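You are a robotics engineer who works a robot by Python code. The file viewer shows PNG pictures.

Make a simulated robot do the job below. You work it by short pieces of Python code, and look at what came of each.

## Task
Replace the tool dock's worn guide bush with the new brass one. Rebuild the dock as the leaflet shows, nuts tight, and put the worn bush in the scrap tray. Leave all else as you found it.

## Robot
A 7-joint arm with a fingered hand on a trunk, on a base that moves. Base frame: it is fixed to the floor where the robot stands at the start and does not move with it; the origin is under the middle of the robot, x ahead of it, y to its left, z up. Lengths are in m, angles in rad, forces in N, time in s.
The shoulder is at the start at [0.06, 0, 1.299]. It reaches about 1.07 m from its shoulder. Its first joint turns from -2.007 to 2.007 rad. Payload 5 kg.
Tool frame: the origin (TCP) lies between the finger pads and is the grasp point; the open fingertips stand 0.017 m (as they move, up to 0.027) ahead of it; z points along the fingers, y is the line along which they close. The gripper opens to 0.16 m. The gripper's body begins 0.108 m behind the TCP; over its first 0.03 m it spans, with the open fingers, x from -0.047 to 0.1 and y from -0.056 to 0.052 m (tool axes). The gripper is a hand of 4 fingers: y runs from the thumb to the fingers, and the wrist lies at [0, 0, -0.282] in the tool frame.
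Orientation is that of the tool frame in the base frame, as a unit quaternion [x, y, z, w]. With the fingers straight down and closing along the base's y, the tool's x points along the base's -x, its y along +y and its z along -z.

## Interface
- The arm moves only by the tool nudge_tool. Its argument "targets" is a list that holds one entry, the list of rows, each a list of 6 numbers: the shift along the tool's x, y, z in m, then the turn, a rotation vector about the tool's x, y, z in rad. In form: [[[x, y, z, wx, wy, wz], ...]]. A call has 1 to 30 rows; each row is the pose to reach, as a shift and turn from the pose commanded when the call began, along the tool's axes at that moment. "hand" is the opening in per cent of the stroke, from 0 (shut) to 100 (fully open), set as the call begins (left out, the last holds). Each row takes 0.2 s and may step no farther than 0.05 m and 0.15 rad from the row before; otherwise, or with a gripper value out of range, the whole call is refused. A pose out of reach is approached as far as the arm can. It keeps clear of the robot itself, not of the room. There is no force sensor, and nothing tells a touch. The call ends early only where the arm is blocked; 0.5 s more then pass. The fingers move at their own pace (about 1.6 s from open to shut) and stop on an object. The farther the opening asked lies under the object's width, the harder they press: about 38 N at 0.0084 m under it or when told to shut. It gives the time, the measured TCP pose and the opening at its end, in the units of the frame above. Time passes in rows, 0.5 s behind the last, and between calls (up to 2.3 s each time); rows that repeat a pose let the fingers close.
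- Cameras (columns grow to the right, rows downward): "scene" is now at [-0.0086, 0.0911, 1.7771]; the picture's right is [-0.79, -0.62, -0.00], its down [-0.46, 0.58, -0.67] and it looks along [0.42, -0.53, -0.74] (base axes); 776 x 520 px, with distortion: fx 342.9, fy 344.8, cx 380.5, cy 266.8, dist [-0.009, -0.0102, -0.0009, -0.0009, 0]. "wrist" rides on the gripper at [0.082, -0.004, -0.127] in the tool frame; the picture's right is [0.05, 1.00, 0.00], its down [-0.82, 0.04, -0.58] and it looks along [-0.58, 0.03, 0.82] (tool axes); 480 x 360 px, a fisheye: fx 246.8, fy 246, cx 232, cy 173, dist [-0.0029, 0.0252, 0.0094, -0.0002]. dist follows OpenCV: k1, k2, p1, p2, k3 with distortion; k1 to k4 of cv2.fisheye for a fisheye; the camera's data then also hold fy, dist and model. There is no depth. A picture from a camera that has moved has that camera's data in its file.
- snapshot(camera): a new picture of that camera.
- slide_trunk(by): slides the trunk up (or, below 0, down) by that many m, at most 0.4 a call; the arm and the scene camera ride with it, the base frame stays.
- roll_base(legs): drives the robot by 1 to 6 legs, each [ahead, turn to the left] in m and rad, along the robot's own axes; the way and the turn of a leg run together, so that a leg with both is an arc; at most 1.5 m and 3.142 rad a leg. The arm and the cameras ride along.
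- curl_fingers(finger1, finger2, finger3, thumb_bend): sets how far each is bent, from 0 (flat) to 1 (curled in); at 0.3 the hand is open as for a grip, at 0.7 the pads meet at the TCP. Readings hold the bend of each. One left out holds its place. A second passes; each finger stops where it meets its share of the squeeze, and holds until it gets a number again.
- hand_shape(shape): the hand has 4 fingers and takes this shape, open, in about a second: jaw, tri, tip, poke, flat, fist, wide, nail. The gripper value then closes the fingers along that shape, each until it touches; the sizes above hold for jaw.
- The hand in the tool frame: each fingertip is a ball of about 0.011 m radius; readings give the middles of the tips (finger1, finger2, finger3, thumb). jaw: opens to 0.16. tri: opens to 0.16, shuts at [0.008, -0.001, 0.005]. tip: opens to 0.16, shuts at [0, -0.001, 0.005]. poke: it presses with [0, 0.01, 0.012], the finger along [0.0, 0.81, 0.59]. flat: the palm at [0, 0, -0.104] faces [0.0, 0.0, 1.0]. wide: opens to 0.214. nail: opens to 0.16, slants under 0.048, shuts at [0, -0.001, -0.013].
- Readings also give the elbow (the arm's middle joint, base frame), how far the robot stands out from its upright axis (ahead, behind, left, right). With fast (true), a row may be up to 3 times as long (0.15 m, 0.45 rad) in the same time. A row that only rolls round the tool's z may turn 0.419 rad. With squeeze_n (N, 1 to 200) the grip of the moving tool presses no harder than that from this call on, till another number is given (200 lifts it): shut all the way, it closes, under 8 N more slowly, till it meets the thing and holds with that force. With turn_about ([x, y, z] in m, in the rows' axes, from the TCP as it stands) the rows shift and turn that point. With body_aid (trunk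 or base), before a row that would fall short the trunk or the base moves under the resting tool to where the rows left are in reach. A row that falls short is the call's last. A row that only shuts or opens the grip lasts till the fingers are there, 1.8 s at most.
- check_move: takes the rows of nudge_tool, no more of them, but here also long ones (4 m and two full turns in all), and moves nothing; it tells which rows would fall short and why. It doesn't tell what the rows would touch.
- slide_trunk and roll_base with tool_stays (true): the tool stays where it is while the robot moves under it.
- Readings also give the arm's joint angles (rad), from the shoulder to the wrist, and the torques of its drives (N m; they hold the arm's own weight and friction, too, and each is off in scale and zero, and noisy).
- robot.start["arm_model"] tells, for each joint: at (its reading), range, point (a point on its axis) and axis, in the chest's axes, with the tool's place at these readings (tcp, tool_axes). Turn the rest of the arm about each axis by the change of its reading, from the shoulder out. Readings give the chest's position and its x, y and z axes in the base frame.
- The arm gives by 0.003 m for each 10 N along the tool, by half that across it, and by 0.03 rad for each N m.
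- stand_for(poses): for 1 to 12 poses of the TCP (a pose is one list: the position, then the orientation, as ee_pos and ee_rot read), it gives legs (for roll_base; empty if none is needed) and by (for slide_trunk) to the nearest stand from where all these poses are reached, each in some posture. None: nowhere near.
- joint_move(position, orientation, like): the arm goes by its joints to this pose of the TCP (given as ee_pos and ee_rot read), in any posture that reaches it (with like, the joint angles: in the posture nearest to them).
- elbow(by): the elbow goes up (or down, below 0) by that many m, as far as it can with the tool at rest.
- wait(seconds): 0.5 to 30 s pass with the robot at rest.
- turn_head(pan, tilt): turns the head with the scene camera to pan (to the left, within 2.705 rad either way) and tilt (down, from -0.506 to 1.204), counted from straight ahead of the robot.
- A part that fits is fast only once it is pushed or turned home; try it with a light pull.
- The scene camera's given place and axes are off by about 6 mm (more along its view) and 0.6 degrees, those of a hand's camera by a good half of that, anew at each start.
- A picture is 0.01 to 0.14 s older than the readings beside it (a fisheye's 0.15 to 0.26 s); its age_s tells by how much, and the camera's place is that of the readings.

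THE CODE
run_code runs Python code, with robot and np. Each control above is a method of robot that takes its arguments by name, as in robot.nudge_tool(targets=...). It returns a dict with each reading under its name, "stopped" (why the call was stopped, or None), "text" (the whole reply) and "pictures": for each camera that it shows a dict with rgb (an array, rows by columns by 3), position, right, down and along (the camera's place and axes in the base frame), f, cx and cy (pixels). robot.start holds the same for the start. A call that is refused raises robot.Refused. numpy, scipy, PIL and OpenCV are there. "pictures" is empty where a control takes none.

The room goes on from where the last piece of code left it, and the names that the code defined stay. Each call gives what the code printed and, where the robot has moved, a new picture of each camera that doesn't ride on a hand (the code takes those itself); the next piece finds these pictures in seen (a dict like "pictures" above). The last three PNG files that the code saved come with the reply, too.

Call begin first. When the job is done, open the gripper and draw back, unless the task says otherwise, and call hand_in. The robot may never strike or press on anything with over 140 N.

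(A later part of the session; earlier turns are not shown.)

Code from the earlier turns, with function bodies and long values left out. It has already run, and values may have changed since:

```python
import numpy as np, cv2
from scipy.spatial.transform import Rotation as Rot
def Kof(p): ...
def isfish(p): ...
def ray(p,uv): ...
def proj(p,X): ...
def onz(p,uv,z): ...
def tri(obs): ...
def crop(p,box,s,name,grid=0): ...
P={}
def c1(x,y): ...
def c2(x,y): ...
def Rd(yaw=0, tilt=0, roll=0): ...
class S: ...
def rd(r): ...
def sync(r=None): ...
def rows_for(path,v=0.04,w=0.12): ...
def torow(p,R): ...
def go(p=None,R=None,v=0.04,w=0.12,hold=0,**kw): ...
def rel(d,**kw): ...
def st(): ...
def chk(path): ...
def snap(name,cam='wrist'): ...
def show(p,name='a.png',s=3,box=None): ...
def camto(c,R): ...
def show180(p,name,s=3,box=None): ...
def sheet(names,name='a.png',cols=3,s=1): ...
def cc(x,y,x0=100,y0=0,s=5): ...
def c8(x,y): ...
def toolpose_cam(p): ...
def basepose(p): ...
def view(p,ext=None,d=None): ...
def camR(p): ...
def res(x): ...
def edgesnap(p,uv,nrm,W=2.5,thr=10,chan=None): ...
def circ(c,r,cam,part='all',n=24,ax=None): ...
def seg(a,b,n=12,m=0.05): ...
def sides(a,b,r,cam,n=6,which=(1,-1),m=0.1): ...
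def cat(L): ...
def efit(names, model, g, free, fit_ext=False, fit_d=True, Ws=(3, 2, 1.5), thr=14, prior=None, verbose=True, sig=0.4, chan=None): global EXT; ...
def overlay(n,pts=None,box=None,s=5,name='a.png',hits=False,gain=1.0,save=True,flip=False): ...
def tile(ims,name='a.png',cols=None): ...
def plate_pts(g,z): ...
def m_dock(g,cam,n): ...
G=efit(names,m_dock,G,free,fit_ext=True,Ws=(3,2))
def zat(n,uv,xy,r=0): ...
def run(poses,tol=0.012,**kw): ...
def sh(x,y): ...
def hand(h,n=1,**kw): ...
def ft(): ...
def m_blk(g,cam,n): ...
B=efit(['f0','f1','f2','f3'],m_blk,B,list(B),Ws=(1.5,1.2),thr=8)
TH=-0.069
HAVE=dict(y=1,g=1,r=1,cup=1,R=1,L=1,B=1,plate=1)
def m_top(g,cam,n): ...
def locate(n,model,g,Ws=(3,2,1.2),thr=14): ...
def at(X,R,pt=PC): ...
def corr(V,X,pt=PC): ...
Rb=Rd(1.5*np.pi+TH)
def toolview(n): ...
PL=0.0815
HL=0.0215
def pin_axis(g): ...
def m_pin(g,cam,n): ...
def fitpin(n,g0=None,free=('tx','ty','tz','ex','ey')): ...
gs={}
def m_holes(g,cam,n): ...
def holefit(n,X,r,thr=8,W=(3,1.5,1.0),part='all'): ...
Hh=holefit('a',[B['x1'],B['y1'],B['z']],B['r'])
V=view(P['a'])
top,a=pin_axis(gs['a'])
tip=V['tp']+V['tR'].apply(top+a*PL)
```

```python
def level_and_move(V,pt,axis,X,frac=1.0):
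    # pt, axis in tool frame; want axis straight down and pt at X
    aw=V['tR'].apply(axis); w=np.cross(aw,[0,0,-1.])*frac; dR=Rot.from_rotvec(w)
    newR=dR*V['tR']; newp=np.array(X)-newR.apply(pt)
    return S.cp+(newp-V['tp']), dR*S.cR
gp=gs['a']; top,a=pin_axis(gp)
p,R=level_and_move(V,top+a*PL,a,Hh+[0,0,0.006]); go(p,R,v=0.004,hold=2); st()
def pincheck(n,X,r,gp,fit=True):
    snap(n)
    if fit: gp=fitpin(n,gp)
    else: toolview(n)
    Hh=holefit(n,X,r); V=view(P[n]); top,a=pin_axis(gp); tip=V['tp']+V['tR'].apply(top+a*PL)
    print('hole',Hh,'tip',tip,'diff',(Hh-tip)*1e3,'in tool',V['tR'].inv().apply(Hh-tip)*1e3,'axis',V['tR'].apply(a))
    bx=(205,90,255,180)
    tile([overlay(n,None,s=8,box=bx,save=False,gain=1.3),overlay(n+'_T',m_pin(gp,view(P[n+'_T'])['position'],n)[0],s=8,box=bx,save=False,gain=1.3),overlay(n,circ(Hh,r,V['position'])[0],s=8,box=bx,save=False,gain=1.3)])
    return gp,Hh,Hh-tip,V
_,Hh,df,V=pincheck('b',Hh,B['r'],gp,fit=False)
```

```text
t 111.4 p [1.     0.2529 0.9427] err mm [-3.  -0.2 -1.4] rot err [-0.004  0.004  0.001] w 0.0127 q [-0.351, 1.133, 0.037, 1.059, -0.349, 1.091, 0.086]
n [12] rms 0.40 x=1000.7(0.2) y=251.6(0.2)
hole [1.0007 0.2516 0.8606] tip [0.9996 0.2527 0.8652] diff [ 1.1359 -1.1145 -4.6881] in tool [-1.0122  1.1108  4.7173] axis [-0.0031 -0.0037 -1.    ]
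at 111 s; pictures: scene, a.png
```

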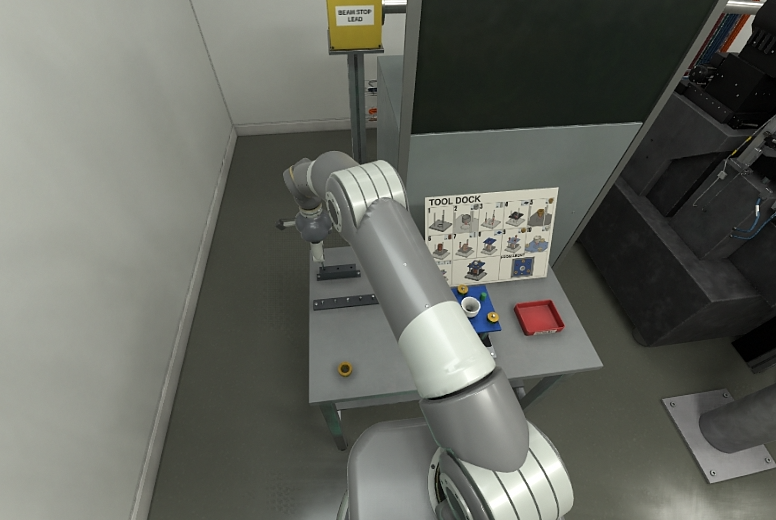

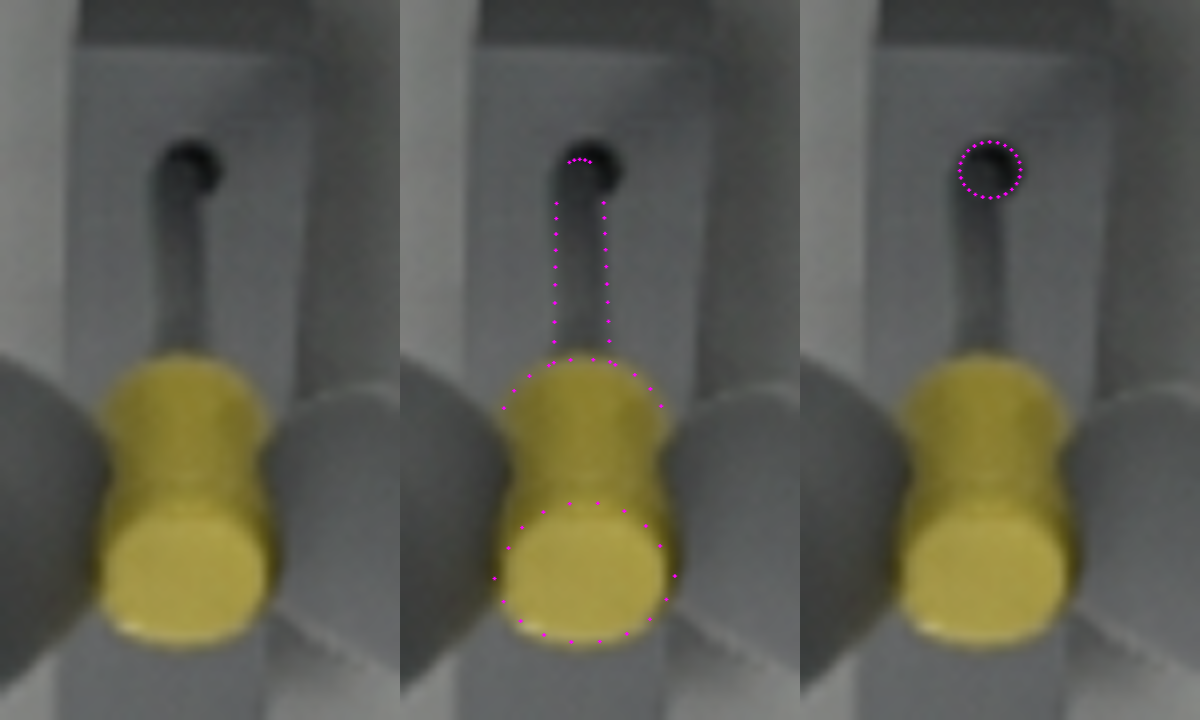

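```python
rel([0.0012,-0.0007,-0.002],hold=2); st()
_,Hh,df,V=pincheck('b',Hh,B['r'],gp,fit=False)
```

```text
t 112.2 p [1.002  0.2512 0.9413] err mm [-2.2 -1.2 -0.8] rot err [-0.004  0.004  0.001] w 0.0127 q [-0.346, 1.14, 0.037, 1.052, -0.349, 1.091, 0.08]
n [13] rms 0.40 x=1000.9(0.2) y=251.0(0.2)
hole [1.0009 0.251  0.8606] tip [1.0016 0.2507 0.8644] diff [-0.6965  0.3054 -3.8807] in tool [ 0.279  -0.7928  3.8641] axis [-0.004  -0.0043 -1.    ]
at 112 s; pictures: scene, a.png
```

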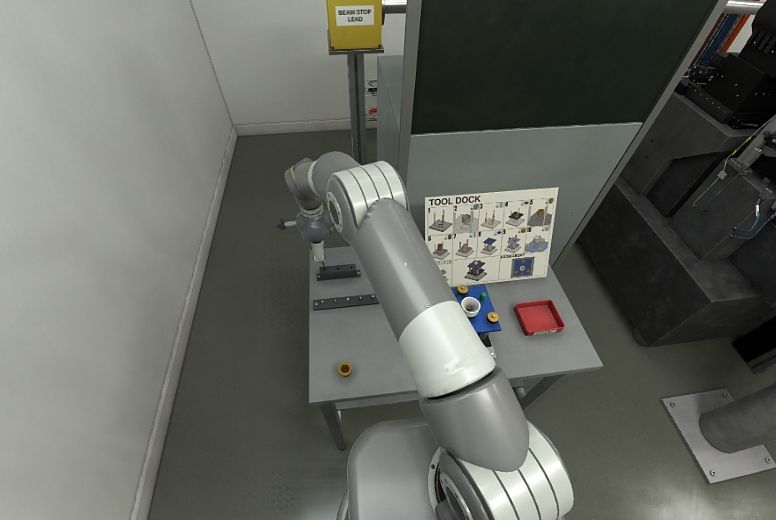

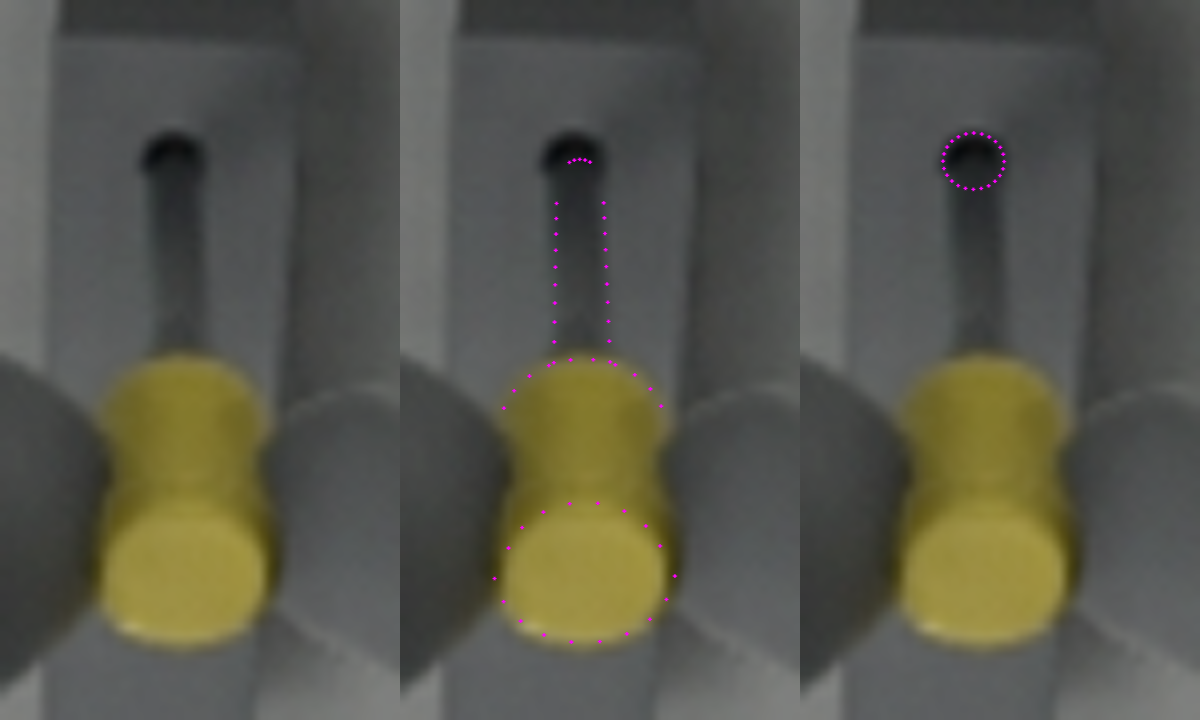

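```python
rel([-0.0004,0.0,-0.008],v=0.002,hold=1); st()
_,Hh,df,V=pincheck('b',Hh,B['r'],gp,fit=False)
```

```text
t 113.6 p [1.0033 0.2516 0.9333] err mm [-0.5 -0.8 -0.8] rot err [-0.004  0.004  0.001] w 0.0127 q [-0.349, 1.155, 0.037, 1.038, -0.347, 1.087, 0.084]
n [12] rms 0.49 x=1001.0(0.2) y=251.8(0.2)
hole [1.001  0.2518 0.8606] tip [1.0026 0.2515 0.8563] diff [-1.5946  0.2537  4.2924] in tool [ 0.1278 -1.5196 -4.325 ] axis [-0.0034 -0.0034 -1.    ]
at 114 s; pictures: scene, a.png
```

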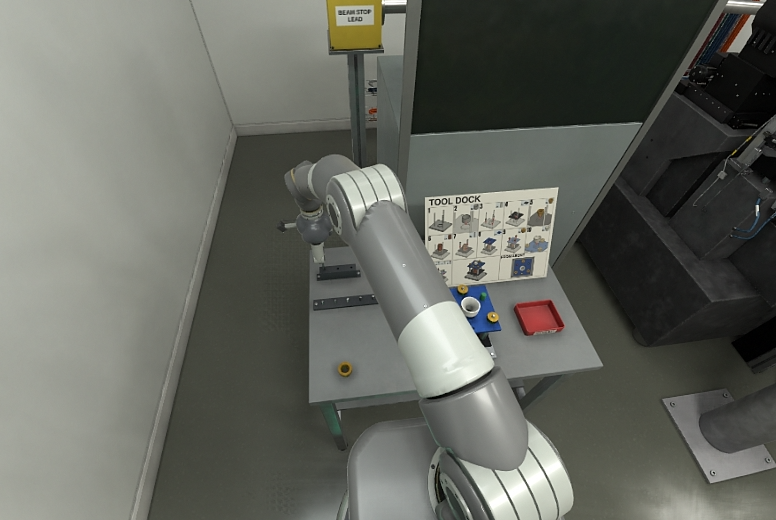

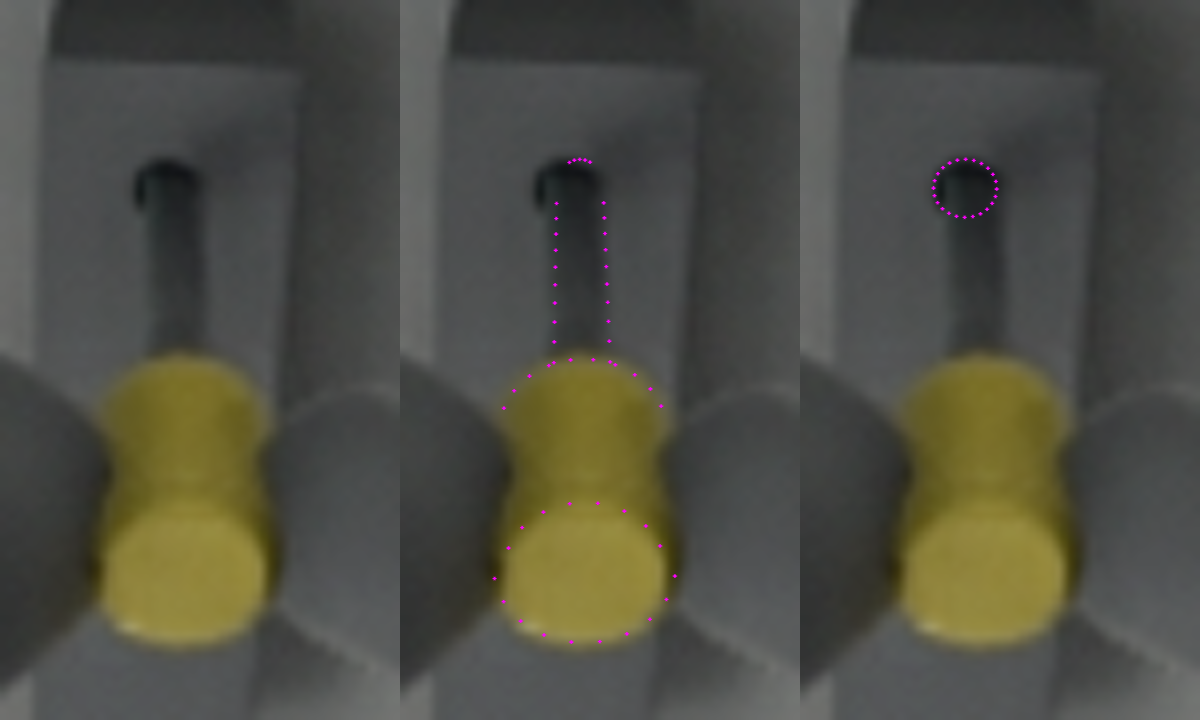

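```python
rel([-0.0012,0.0,-0.004],v=0.002); rel([0,0,-0.020],v=0.004,hold=1); st()
snap('c'); tile([overlay(n,None,s=8,box=(200,90,260,180),save=False,gain=1.3) for n in 'bc'])
```

```text
t 116.7 p [1.0023 0.2532 0.9108] err mm [-0.3  0.8  0.7] rot err [-0.004  0.004  0.001] w 0.0127 q [-0.349, 1.192, 0.037, 1.03, -0.34, 1.054, 0.096]
at 117 s; pictures: scene, a.png
```

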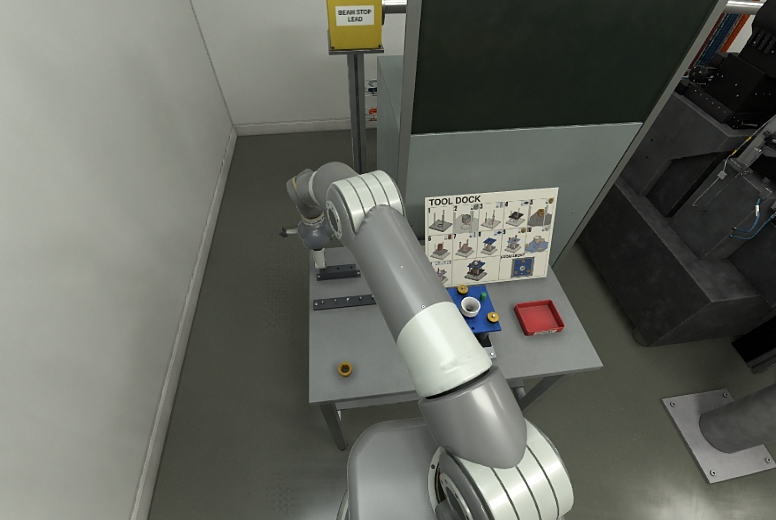

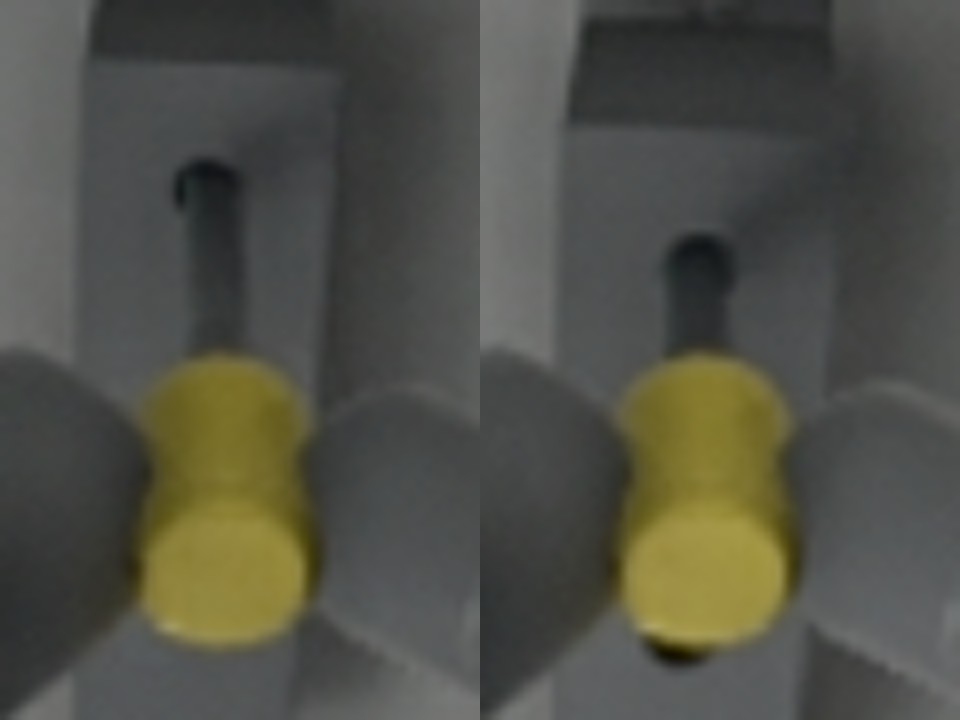

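```python
rel([0,0,-0.005],v=0.002,hold=1); snap('b')
hand(22,n=3); ft(); snap('c')
def headfit(n,X,W=(4,2,1.2)):
    def f(g,cam,n):
        top=np.array([g['x'],g['y'],g['z']]); a=np.array([0,0,-1.])
        return cat([circ(top+a*0.0005,0.0068,cam,'far',10),circ(top+a*HL,0.0070,cam,'near',10),sides(top+a*0.002,top+a*0.02,0.007,cam,6)])
    g=efit([n],f,dict(x=X[0],y=X[1],z=X[2]),['x','y','z'],fit_d=False,Ws=W,thr=8,prior={'x':0.0006,'y':0.0006}); return np.array([g['x'],g['y'],g['z']])
tile([overlay(n,None,s=6,box=(180,90,280,190),save=False,gain=1.3) for n in 'bc'])
print(headfit('c',[B['x1'],B['y1'],0.906]))
```

```text
w 0.0353 bend [0.02, 0.61, 0.02, 0.61] [[30.0, 124.3, -14.8], [0.6, 28.3, 6.2], [-30.7, 124.0, -15.1], [0.1, -30.7, 4.9]]
n [31] rms 1.00 x=1002.1(0.1) y=252.6(0.4) z=907.3(0.7)
[1.0021 0.2526 0.9073]
at 120 s; pictures: scene, a.png
```

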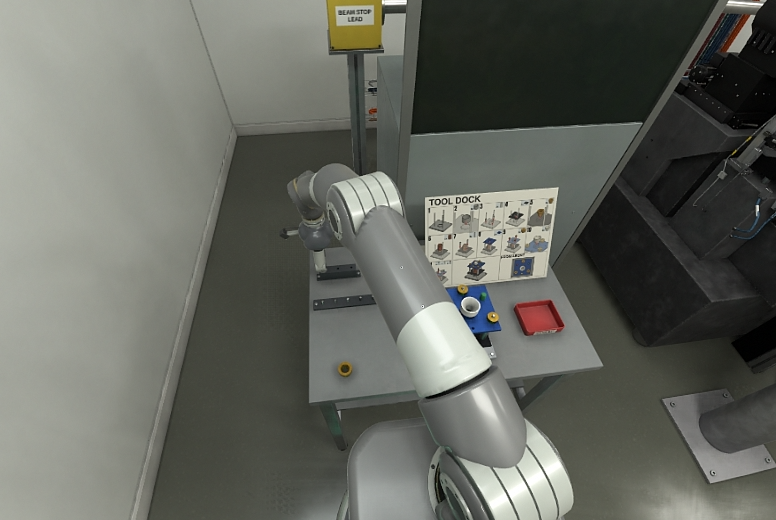

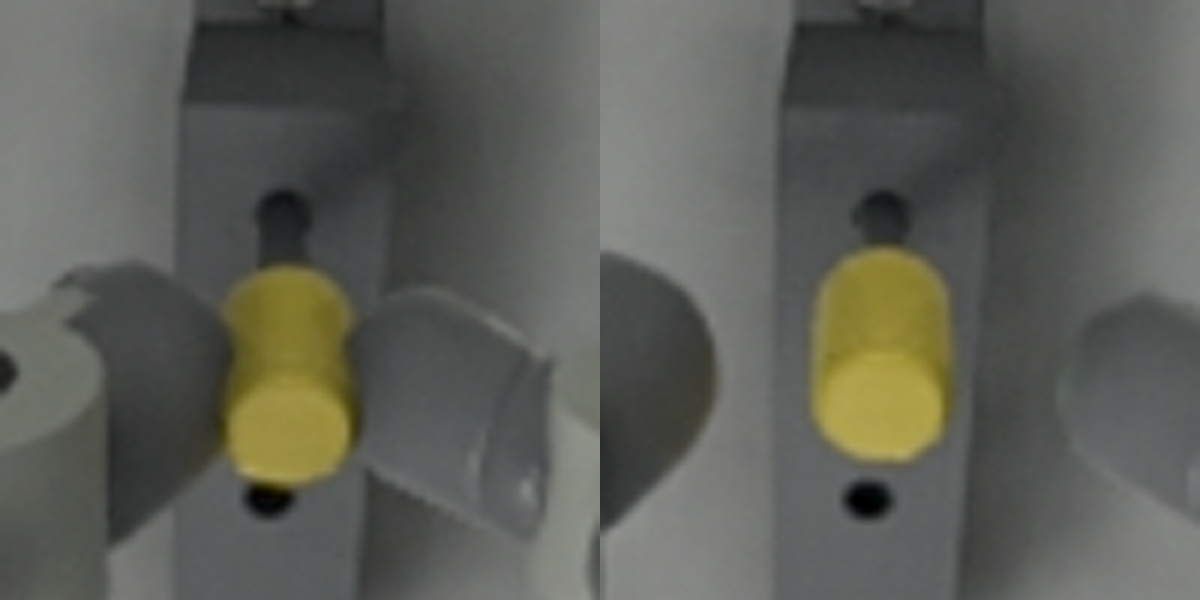

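```python
PARK={'y':(S.cp.copy(),S.cR)}
S.yaw=1.5*np.pi+TH
def travel(p,yaw,v=0.04,w=0.14,hold=0,**kw):
    p=np.array(p,float); n=max(1,int(np.ceil(max(np.linalg.norm(p-S.cp)/v,abs(yaw-S.yaw)/w))))
    tilt=(S.cR*Rd(S.yaw).inv()).as_rotvec(); n=max(n,int(np.ceil(np.linalg.norm(tilt)/0.04)))
    ps=[(S.cp+(p-S.cp)*i/n,Rot.from_rotvec(tilt*(1-i/n))*Rd(S.yaw+(yaw-S.yaw)*i/n)) for i in range(1,n+1)]
    S.yaw=yaw; return run(ps+[ps[-1]]*hold,**kw)
PY={'y':np.pi+TH,'r':np.radians(50.4),'g':np.radians(301.4)}
def pin_approach(k):
    R=Rd(PY[k]); X=np.array([G[k+'x'],G[k+'y']])
    travel(at([*X,1.10],R),PY[k]); go(at([*X,1.02],R),v=0.015,hold=2)
    snap('a'); V=locate('a',m_top,G); d=corr(V,[*X,0.9885]); print('corr',d); assert np.linalg.norm(d[:2])<0.004
    rel(d,v=0.008,hold=2); st()
    snap('a'); V=locate('a',m_top,G); d=corr(V,[*X,0.9885]); print('left',d*1e3)
    overlay('a',m_top(G,V['position'],'a')[0],s=4,box=(100,40,370,230)); return d
rel([0,0,0.06],v=0.015); rel([-0.05,-0.02,0.12])
travel([0.80,0.08,1.12],np.pi)
d=pin_approach('r')
```

```text
a hits 123 d [ 1.  -1.1 -0.8 -0.5 -0.   1.2] true-cmd mm [-0.8 -0.3  0.9] rot [-0.3 -1.9  2.4]
corr [ 0.0015 -0.0004 -0.0324]
t 132.5 p [ 0.7396 -0.0653  0.9939] err mm [-0.   0.4  1.3] rot err [-0.    -0.004  0.   ] w 0.0353 q [-0.494, 0.705, -0.801, 2.143, 0.672, 0.761, 2.627]
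a hits 116 d [-0.  -1.   0.1 -0.5  0.4  1.3] true-cmd mm [ 0.4 -1.2  1.4] rot [-0.5 -3.   1.8]
left [-1.2033  0.898  -0.4642]
at 133 s; pictures: scene, a.png
```

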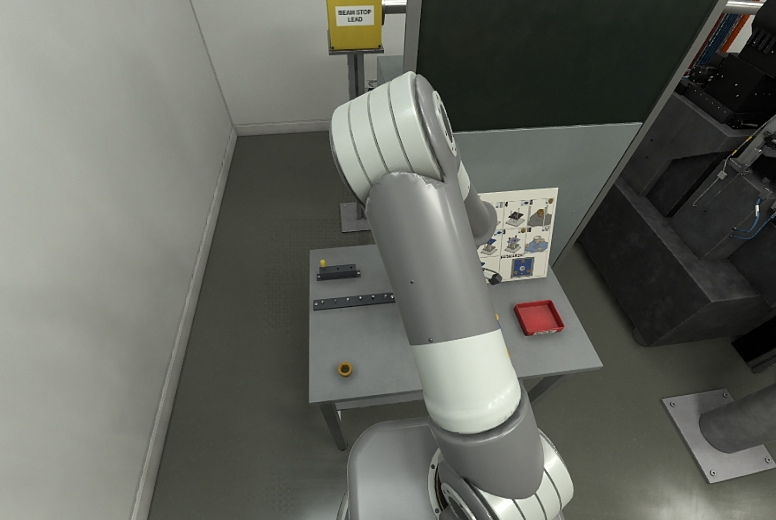

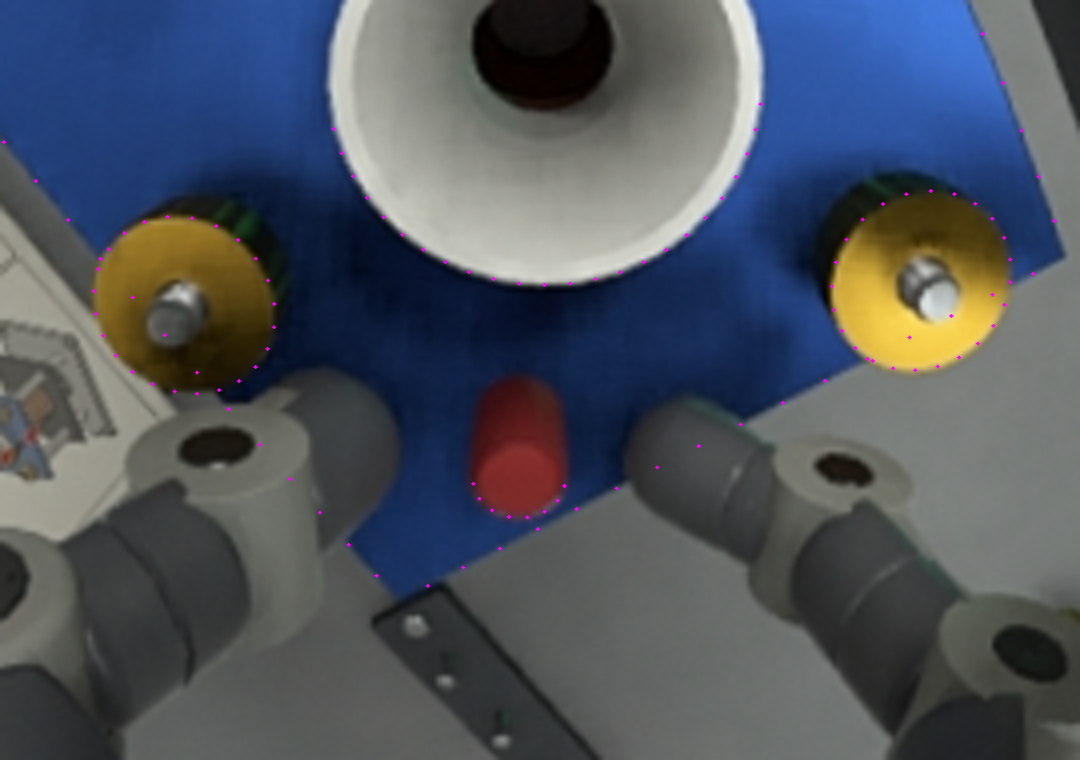

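```python
def pin_pull(k,d):
    rel(d*0.7,hold=1); hand(0,n=1,squeeze_n=10); hand(0,n=4); ft(); assert 0.009<S.r['width']<0.016
    HAVE[k]=0
    rel([0,0,0.075],v=0.007,hold=2); snap(k+'_out'); locate(k+'_out',m_top,G)
    rel([0,0,0.06],v=0.02,hold=1); snap(k+'_out2'); locate(k+'_out2',m_top,G)
def to_block(i):
    X=np.array([B['x%d'%i],B['y%d'%i],B['z']])
    travel([0.80,0.08,1.13],(S.yaw+1.5*np.pi)/2); travel(at([X[0],X[1],1.03],Rb),1.5*np.pi+TH)
    go(at(X+[0,0,0.0745+0.016],Rb),Rb,v=0.015,hold=2); st(); ft(); return X
pin_pull('r',d); X=to_block(2)
gp,Hh,df,V=pincheck('b',X,B['r'],None)
```

```text
w 0.005 bend [0.27, 0.68, 0.27, 0.69] [[30.3, 94.8, 4.6], [0.4, 14.1, 6.9], [-30.0, 93.6, 4.8], [0.3, -13.1, 3.9]]
Traceback (most recent call last):
  File "code31", line 11, in <module>
    pin_pull('r',d); X=to_block(2)
    ~~~~~~~~^^^^^^^
  File "code31", line 3, in pin_pull
    rel(d*0.7,hold=1); hand(0,n=1,squeeze_n=10); hand(0,n=4); ft(); assert 0.009<S.r['width']<0.016
                                                                           ^^^^^^^^^^^^^^^^^^^^^^^^
AssertionError
at 137 s; pictures: scene
```

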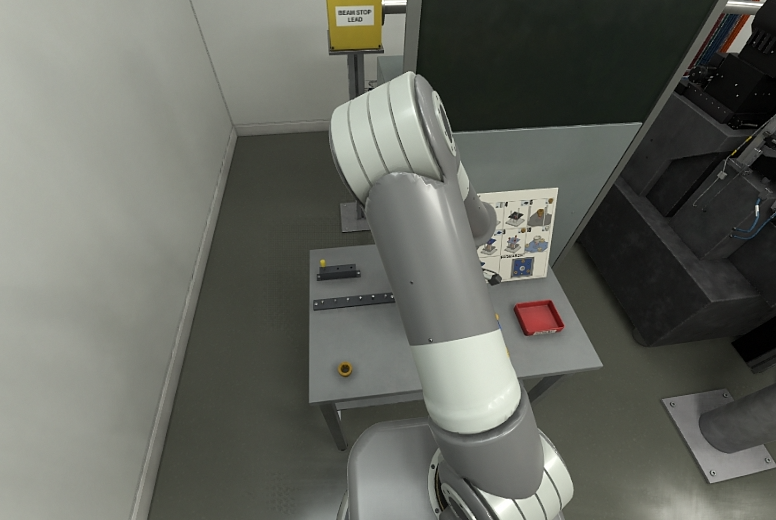

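```python
rd(robot.wait(seconds=0.5)); ft(); st()
snap('b'); V=locate('b',m_top,G); print(corr(V,[G['rx'],G['ry'],0.9885])*1e3)
tile([overlay(n,None,s=6,box=(170,90,290,210),save=False,gain=1.3) for n in 'ab'])
```

```text
w 0.0057 bend [0.27, 0.68, 0.27, 0.69] [[30.3, 94.8, 4.6], [0.4, 14.1, 6.9], [-30.0, 93.6, 4.8], [0.3, -13.1, 3.9]]
t 137.4 p [ 0.7392 -0.0663  0.9931] err mm [ 0.4 -1.3  0.9] rot err [-0.    -0.004  0.003] w 0.0057 q [-0.497, 0.703, -0.799, 2.147, 0.675, 0.757, 2.627]
b hits 112 d [-0.4 -0.3 -0.2 -0.7  2.3 -0.7] true-cmd mm [ 0.  -0.6  1.3] rot [-0.9 -2.4  2. ]
[ 0.0463 -0.2976 -0.0477]
at 137 s; pictures: scene, a.png
```

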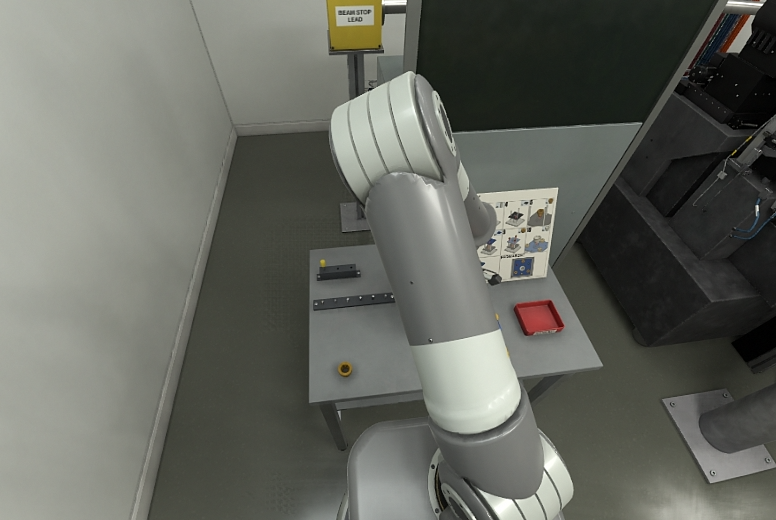

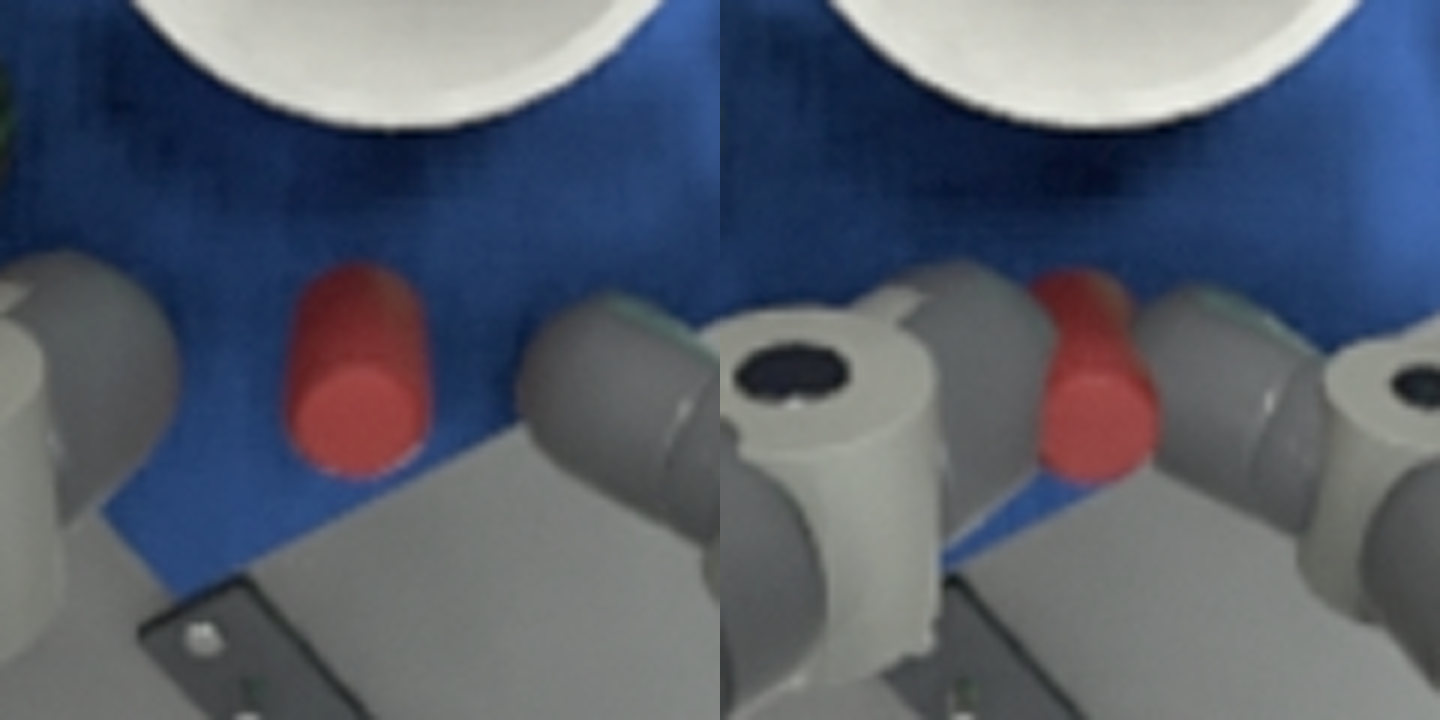

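```python
hand(18,n=3); ft(); snap('a')
hand(0,n=1,squeeze_n=6); ft(); hand(0,n=5); ft(); snap('b'); rd(robot.wait(seconds=1.5)); ft(); snap('c')
tile([overlay(n,None,s=5,box=(180,100,280,200),save=False,gain=1.3) for n in 'abc'])
```

```text
w 0.0272 bend [0.06, 0.66, 0.04, 0.63] [[29.6, 121.0, -11.7], [-0.1, 18.3, 3.8], [-30.7, 121.2, -11.3], [-0.3, -23.7, 2.3]]
w 0.0174 bend [0.02, 0.66, 0.01, 0.65] [[31.1, 123.4, -15.0], [-0.2, 18.8, 6.5], [-30.7, 125.2, -14.6], [-0.1, -21.0, 3.9]]
w 0.0032 bend [0.15, 0.69, 0.15, 0.69] [[30.4, 110.0, -3.1], [-0.3, 13.1, 7.7], [-30.4, 107.0, -0.8], [-0.4, -13.6, 4.1]]
w 0.003 bend [0.27, 0.69, 0.15, 0.69] [[30.3, 93.5, 4.3], [-0.3, 13.1, 7.7], [-30.1, 107.7, -1.0], [-0.4, -13.6, 4.1]]
at 143 s; pictures: scene, a.png
```

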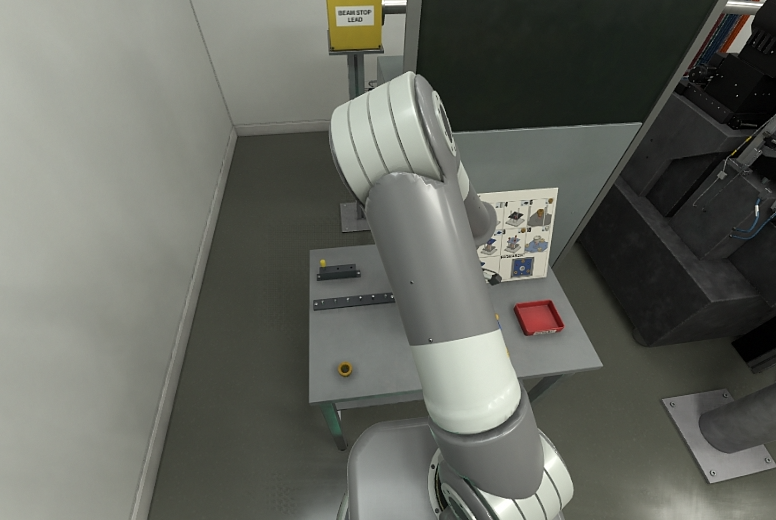

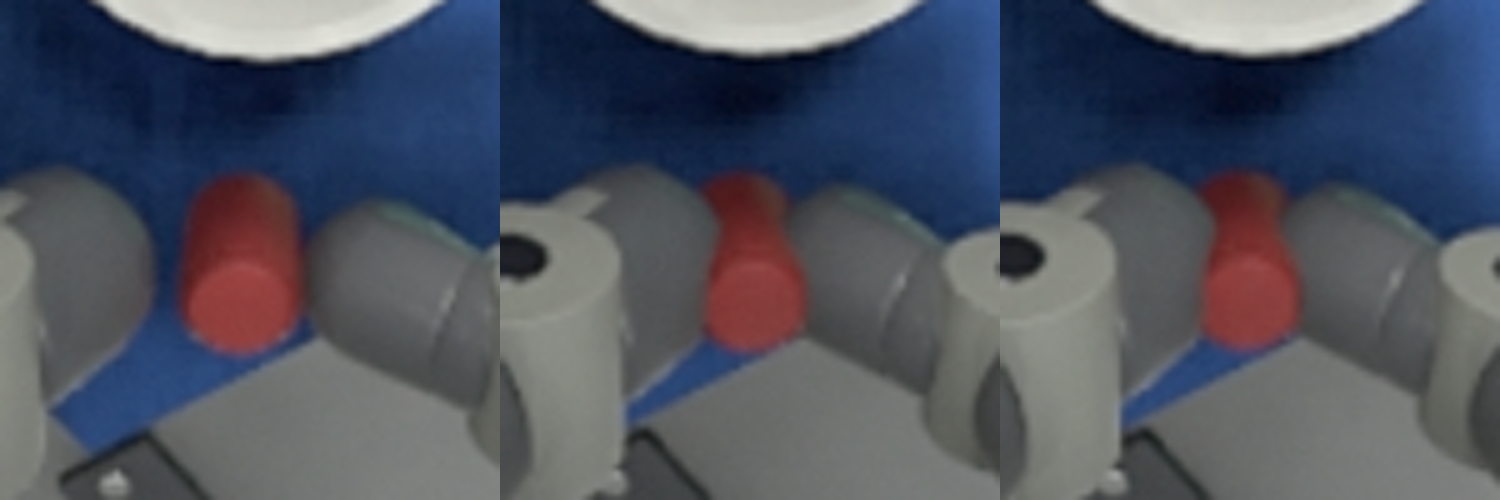

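```python
hand(18,n=3); ft()
hand(7,n=1,squeeze_n=10); ft(); hand(7,n=4); ft(); snap('a')
rel([0,0,0.012],v=0.004,hold=1); ft(); snap('b')
tile([overlay(n,None,s=6,box=(170,100,290,200),save=False,gain=1.3) for n in 'ab'])
```

```text
w 0.0275 bend [0.04, 0.66, 0.05, 0.63] [[30.0, 122.4, -12.9], [0.1, 19.3, 5.0], [-29.2, 120.3, -11.8], [-0.3, -25.2, 2.9]]
w 0.0149 bend [0.04, 0.68, 0.02, 0.66] [[30.1, 120.3, -11.9], [0.4, 15.7, 6.1], [-29.4, 124.5, -13.3], [-0.2, -19.3, 4.4]]
w 0.0116 bend [0.16, 0.68, 0.18, 0.67] [[30.4, 107.7, -3.0], [0.0, 12.9, 5.2], [-29.9, 105.2, -0.8], [0.4, -16.2, 3.0]]
w 0.0077 bend [0.08, 0.69, 0.08, 0.68] [[29.9, 116.5, -7.4], [-0.2, 13.2, 5.8], [-29.8, 116.7, -8.5], [0.0, -15.9, 4.4]]
at 148 s; pictures: scene, a.png
```

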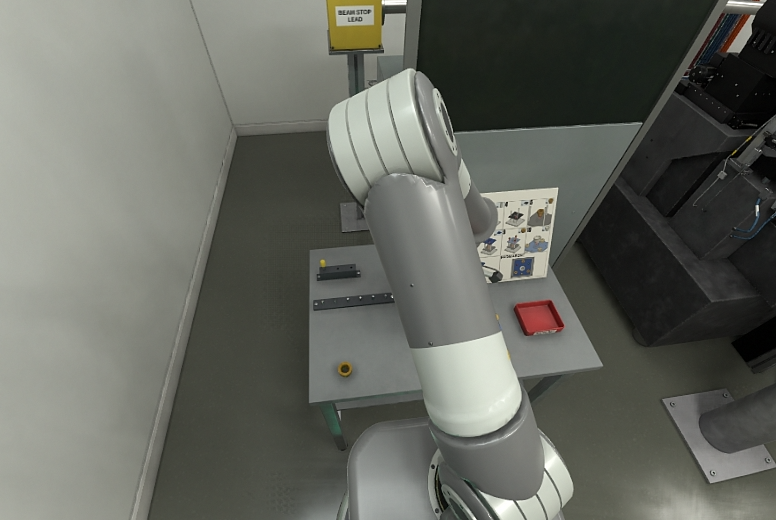

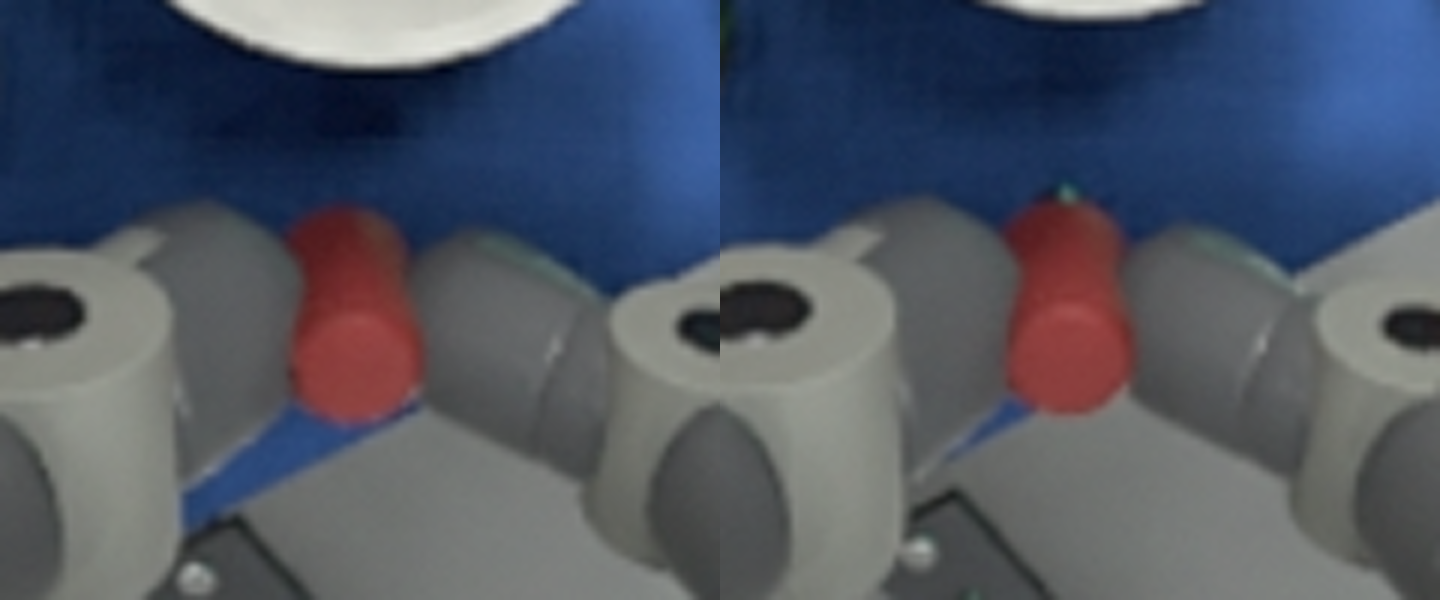

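```python
rel([0,0,0.03],v=0.006,hold=1); ft(); snap('a')
rd(robot.wait(seconds=3)); ft(); snap('b'); print(S.r['joint torques'])
tile([overlay(n,None,s=6,box=(170,90,290,190),save=False,gain=1.3) for n in 'ab'])
```

```text
w 0.0057 bend [0.05, 0.69, 0.05, 0.68] [[30.3, 120.5, -12.1], [-0.2, 13.2, 5.8], [-30.0, 121.5, -11.9], [-0.7, -17.0, 3.3]]
w 0.0057 bend [0.05, 0.69, 0.05, 0.68] [[30.3, 120.5, -12.1], [-0.2, 13.2, 5.8], [-30.0, 121.5, -11.9], [-0.7, -17.0, 3.3]]
[-0.38, -18.45, -5.23, -7.09, 0.01, 0.1, 0.09]
at 153 s; pictures: scene, a.png
```

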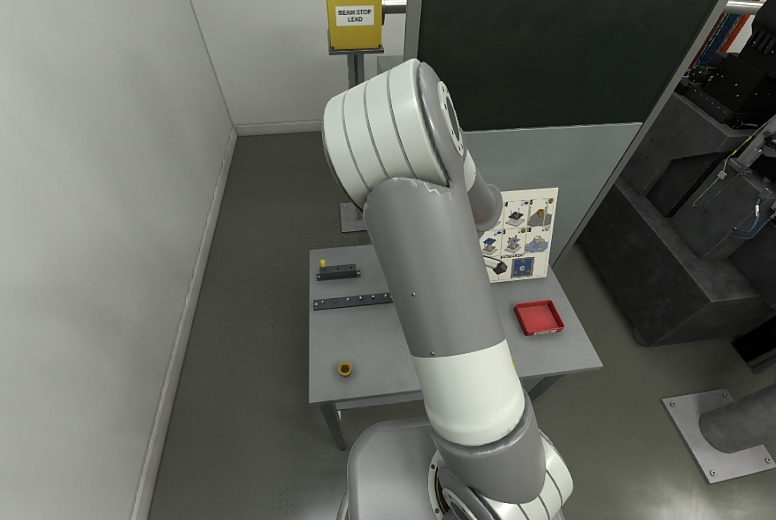

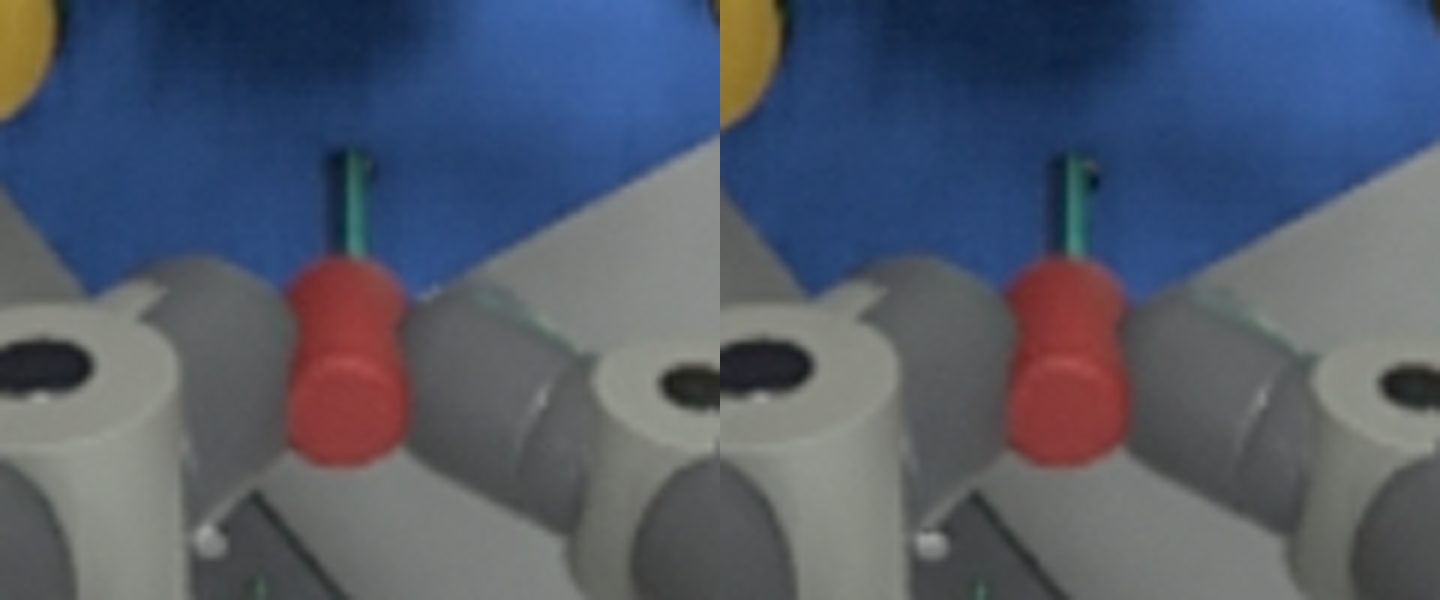

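```python
HAVE['r']=0
rel([0,0,0.036],v=0.007,hold=4); snap('r_out'); locate('r_out',m_top,G); ft()
rel([0,0,0.06],v=0.02,hold=4); snap('r_out2'); locate('r_out2',m_top,G); ft()
def to_block(i):
    X=np.array([B['x%d'%i],B['y%d'%i],B['z']])
    travel([0.80,0.08,1.13],(S.yaw+1.5*np.pi)/2,v=0.03); travel(at([X[0],X[1],1.03],Rb),1.5*np.pi+TH,v=0.03)
    go(at(X+[0,0,0.0745+0.018],Rb),Rb,v=0.015,hold=5); st(); ft(); return X
X=to_block(2)
gp,Hh,df,V=pincheck('b',X,B['r'],dict(tx=0,ty=0,tz=0.0,ex=0,ey=-0.001,sr=0.0026,er=0.002))
```

```text
r_out hits 118 d [ 0.1 -0.1 -0.3  0.2  0.1  0.3] true-cmd mm [-0.7 -0.8 -1.8] rot [ 0.2 -2.9  2.8]
w 0.0057 bend [0.05, 0.69, 0.05, 0.68] [[30.3, 120.5, -12.1], [-0.2, 13.2, 5.8], [-30.0, 121.5, -11.9], [-0.7, -17.0, 3.3]]
r_out2 hits 121 d [ 0.6  0.2 -0.6  0.6 -0.7  1. ] true-cmd mm [-1.3 -1.5  1.1] rot [ 0.2 -2.6  3.5]
w 0.0057 bend [0.05, 0.69, 0.05, 0.68] [[30.3, 120.5, -12.1], [-0.2, 13.2, 5.8], [-30.0, 121.5, -11.9], [-0.7, -17.0, 3.3]]
t 165.7 p [0.9976 0.2065 0.9558] err mm [-0.9 -0.1 -2.3] rot err [ 0.007  0.001 -0.006] w 0.0057 q [-0.333, 1.082, -0.063, 1.127, -0.218, 1.091, -0.047]
w 0.0057 bend [0.05, 0.69, 0.05, 0.68] [[30.3, 120.5, -12.1], [-0.2, 13.2, 5.8], [-30.0, 121.5, -11.9], [-0.7, -17.0, 3.3]]
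n [48] rms 0.55 tx=-0.9(0.4) ty=-0.3(0.1) tz=0.3(0.7) ex=1.9(0.3) ey=-1.6(0.1)
n [16] rms 0.25 x=997.9(0.1) y=208.6(0.2)
hole [0.9979 0.2086 0.8606] tip [0.9954 0.2091 0.8746] diff [  2.4941  -0.4989 -14.0329] in tool [-0.3966  2.545  14.027 ] axis [-0.0153  0.0416 -0.999 ]
at 166 s; pictures: scene, a.png
```

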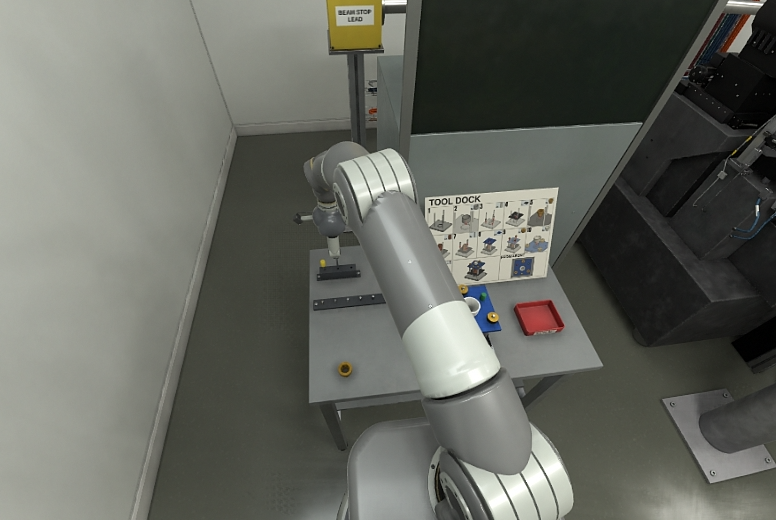

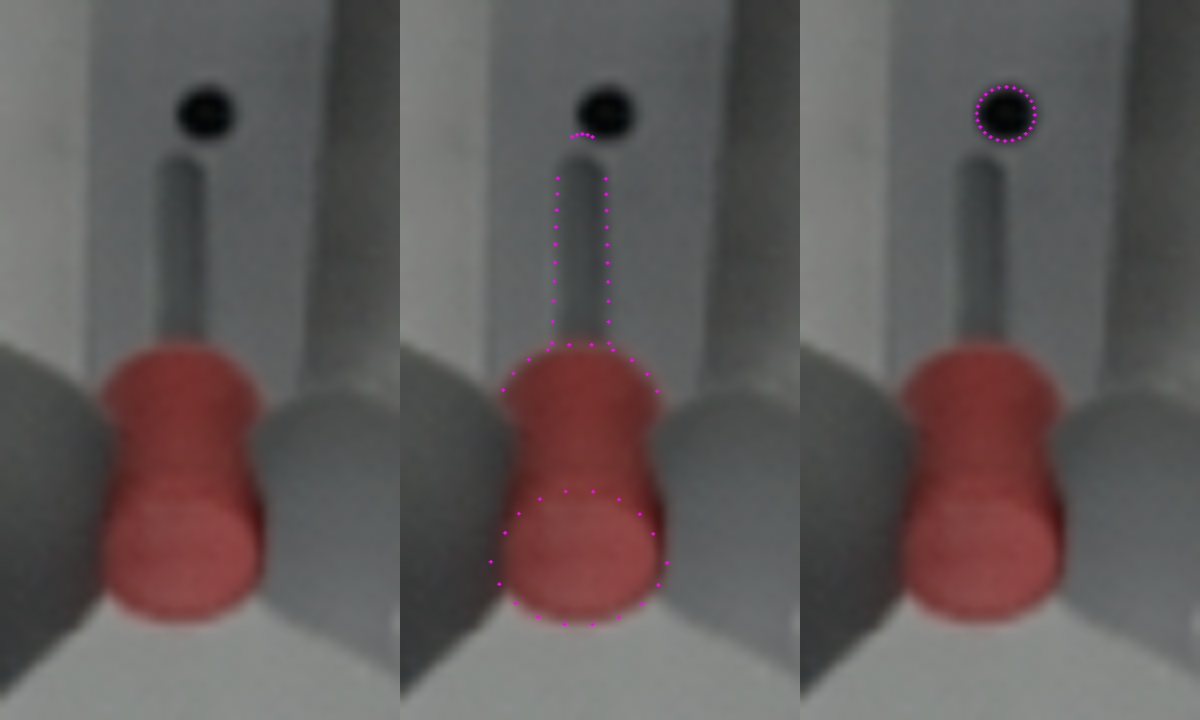

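```python
def fitpin(n,g0=None,free=('tx','ty','tz','ex','ey'),Ws=(1.5,1.2)):
    g=dict(g0 or dict(tx=0,ty=0,tz=-0.0025,ex=0,ey=-0.001,sr=0.0026,er=0.002)); t=toolview(n)
    return efit([t],m_pin,g,list(free),fit_d=False,Ws=Ws,thr=5,prior={'tx':0.0007,'tz':0.001,'ex':0.003})
gp=fitpin('b',dict(tx=0,ty=-0.0003,tz=-0.0005,ex=-0.0007,ey=-0.0016,sr=0.0026,er=0.002))
top,a=pin_axis(gp); print(V['tR'].apply(a))
p,R=level_and_move(V,top+a*PL,a,Hh+[0,0,0.006]); go(p,R,v=0.004,hold=5); st()
_,Hh,df,V=pincheck('b',Hh,B['r'],gp,fit=False)
```

```text
n [50] rms 0.63 tx=0.3(0.4) ty=-0.4(0.1) tz=-0.8(0.6) ex=-0.4(0.3) ey=-1.5(0.1)
[-0.0158 -0.0012 -0.9999]
t 167.4 p [0.9991 0.2078 0.9485] err mm [-0.7 -0.5 -0.5] rot err [ 0.001  0.002 -0.   ] w 0.0057 q [-0.337, 1.094, -0.065, 1.129, -0.215, 1.061, -0.037]
n [12] rms 0.25 x=997.3(0.2) y=208.3(0.2)
hole [0.9973 0.2083 0.8606] tip [0.9981 0.208  0.8675] diff [-0.7314  0.2754 -6.9211] in tool [ 0.2092 -0.8454  6.9105] axis [-0.0006 -0.006  -1.    ]
at 167 s; pictures: scene, a.png
```

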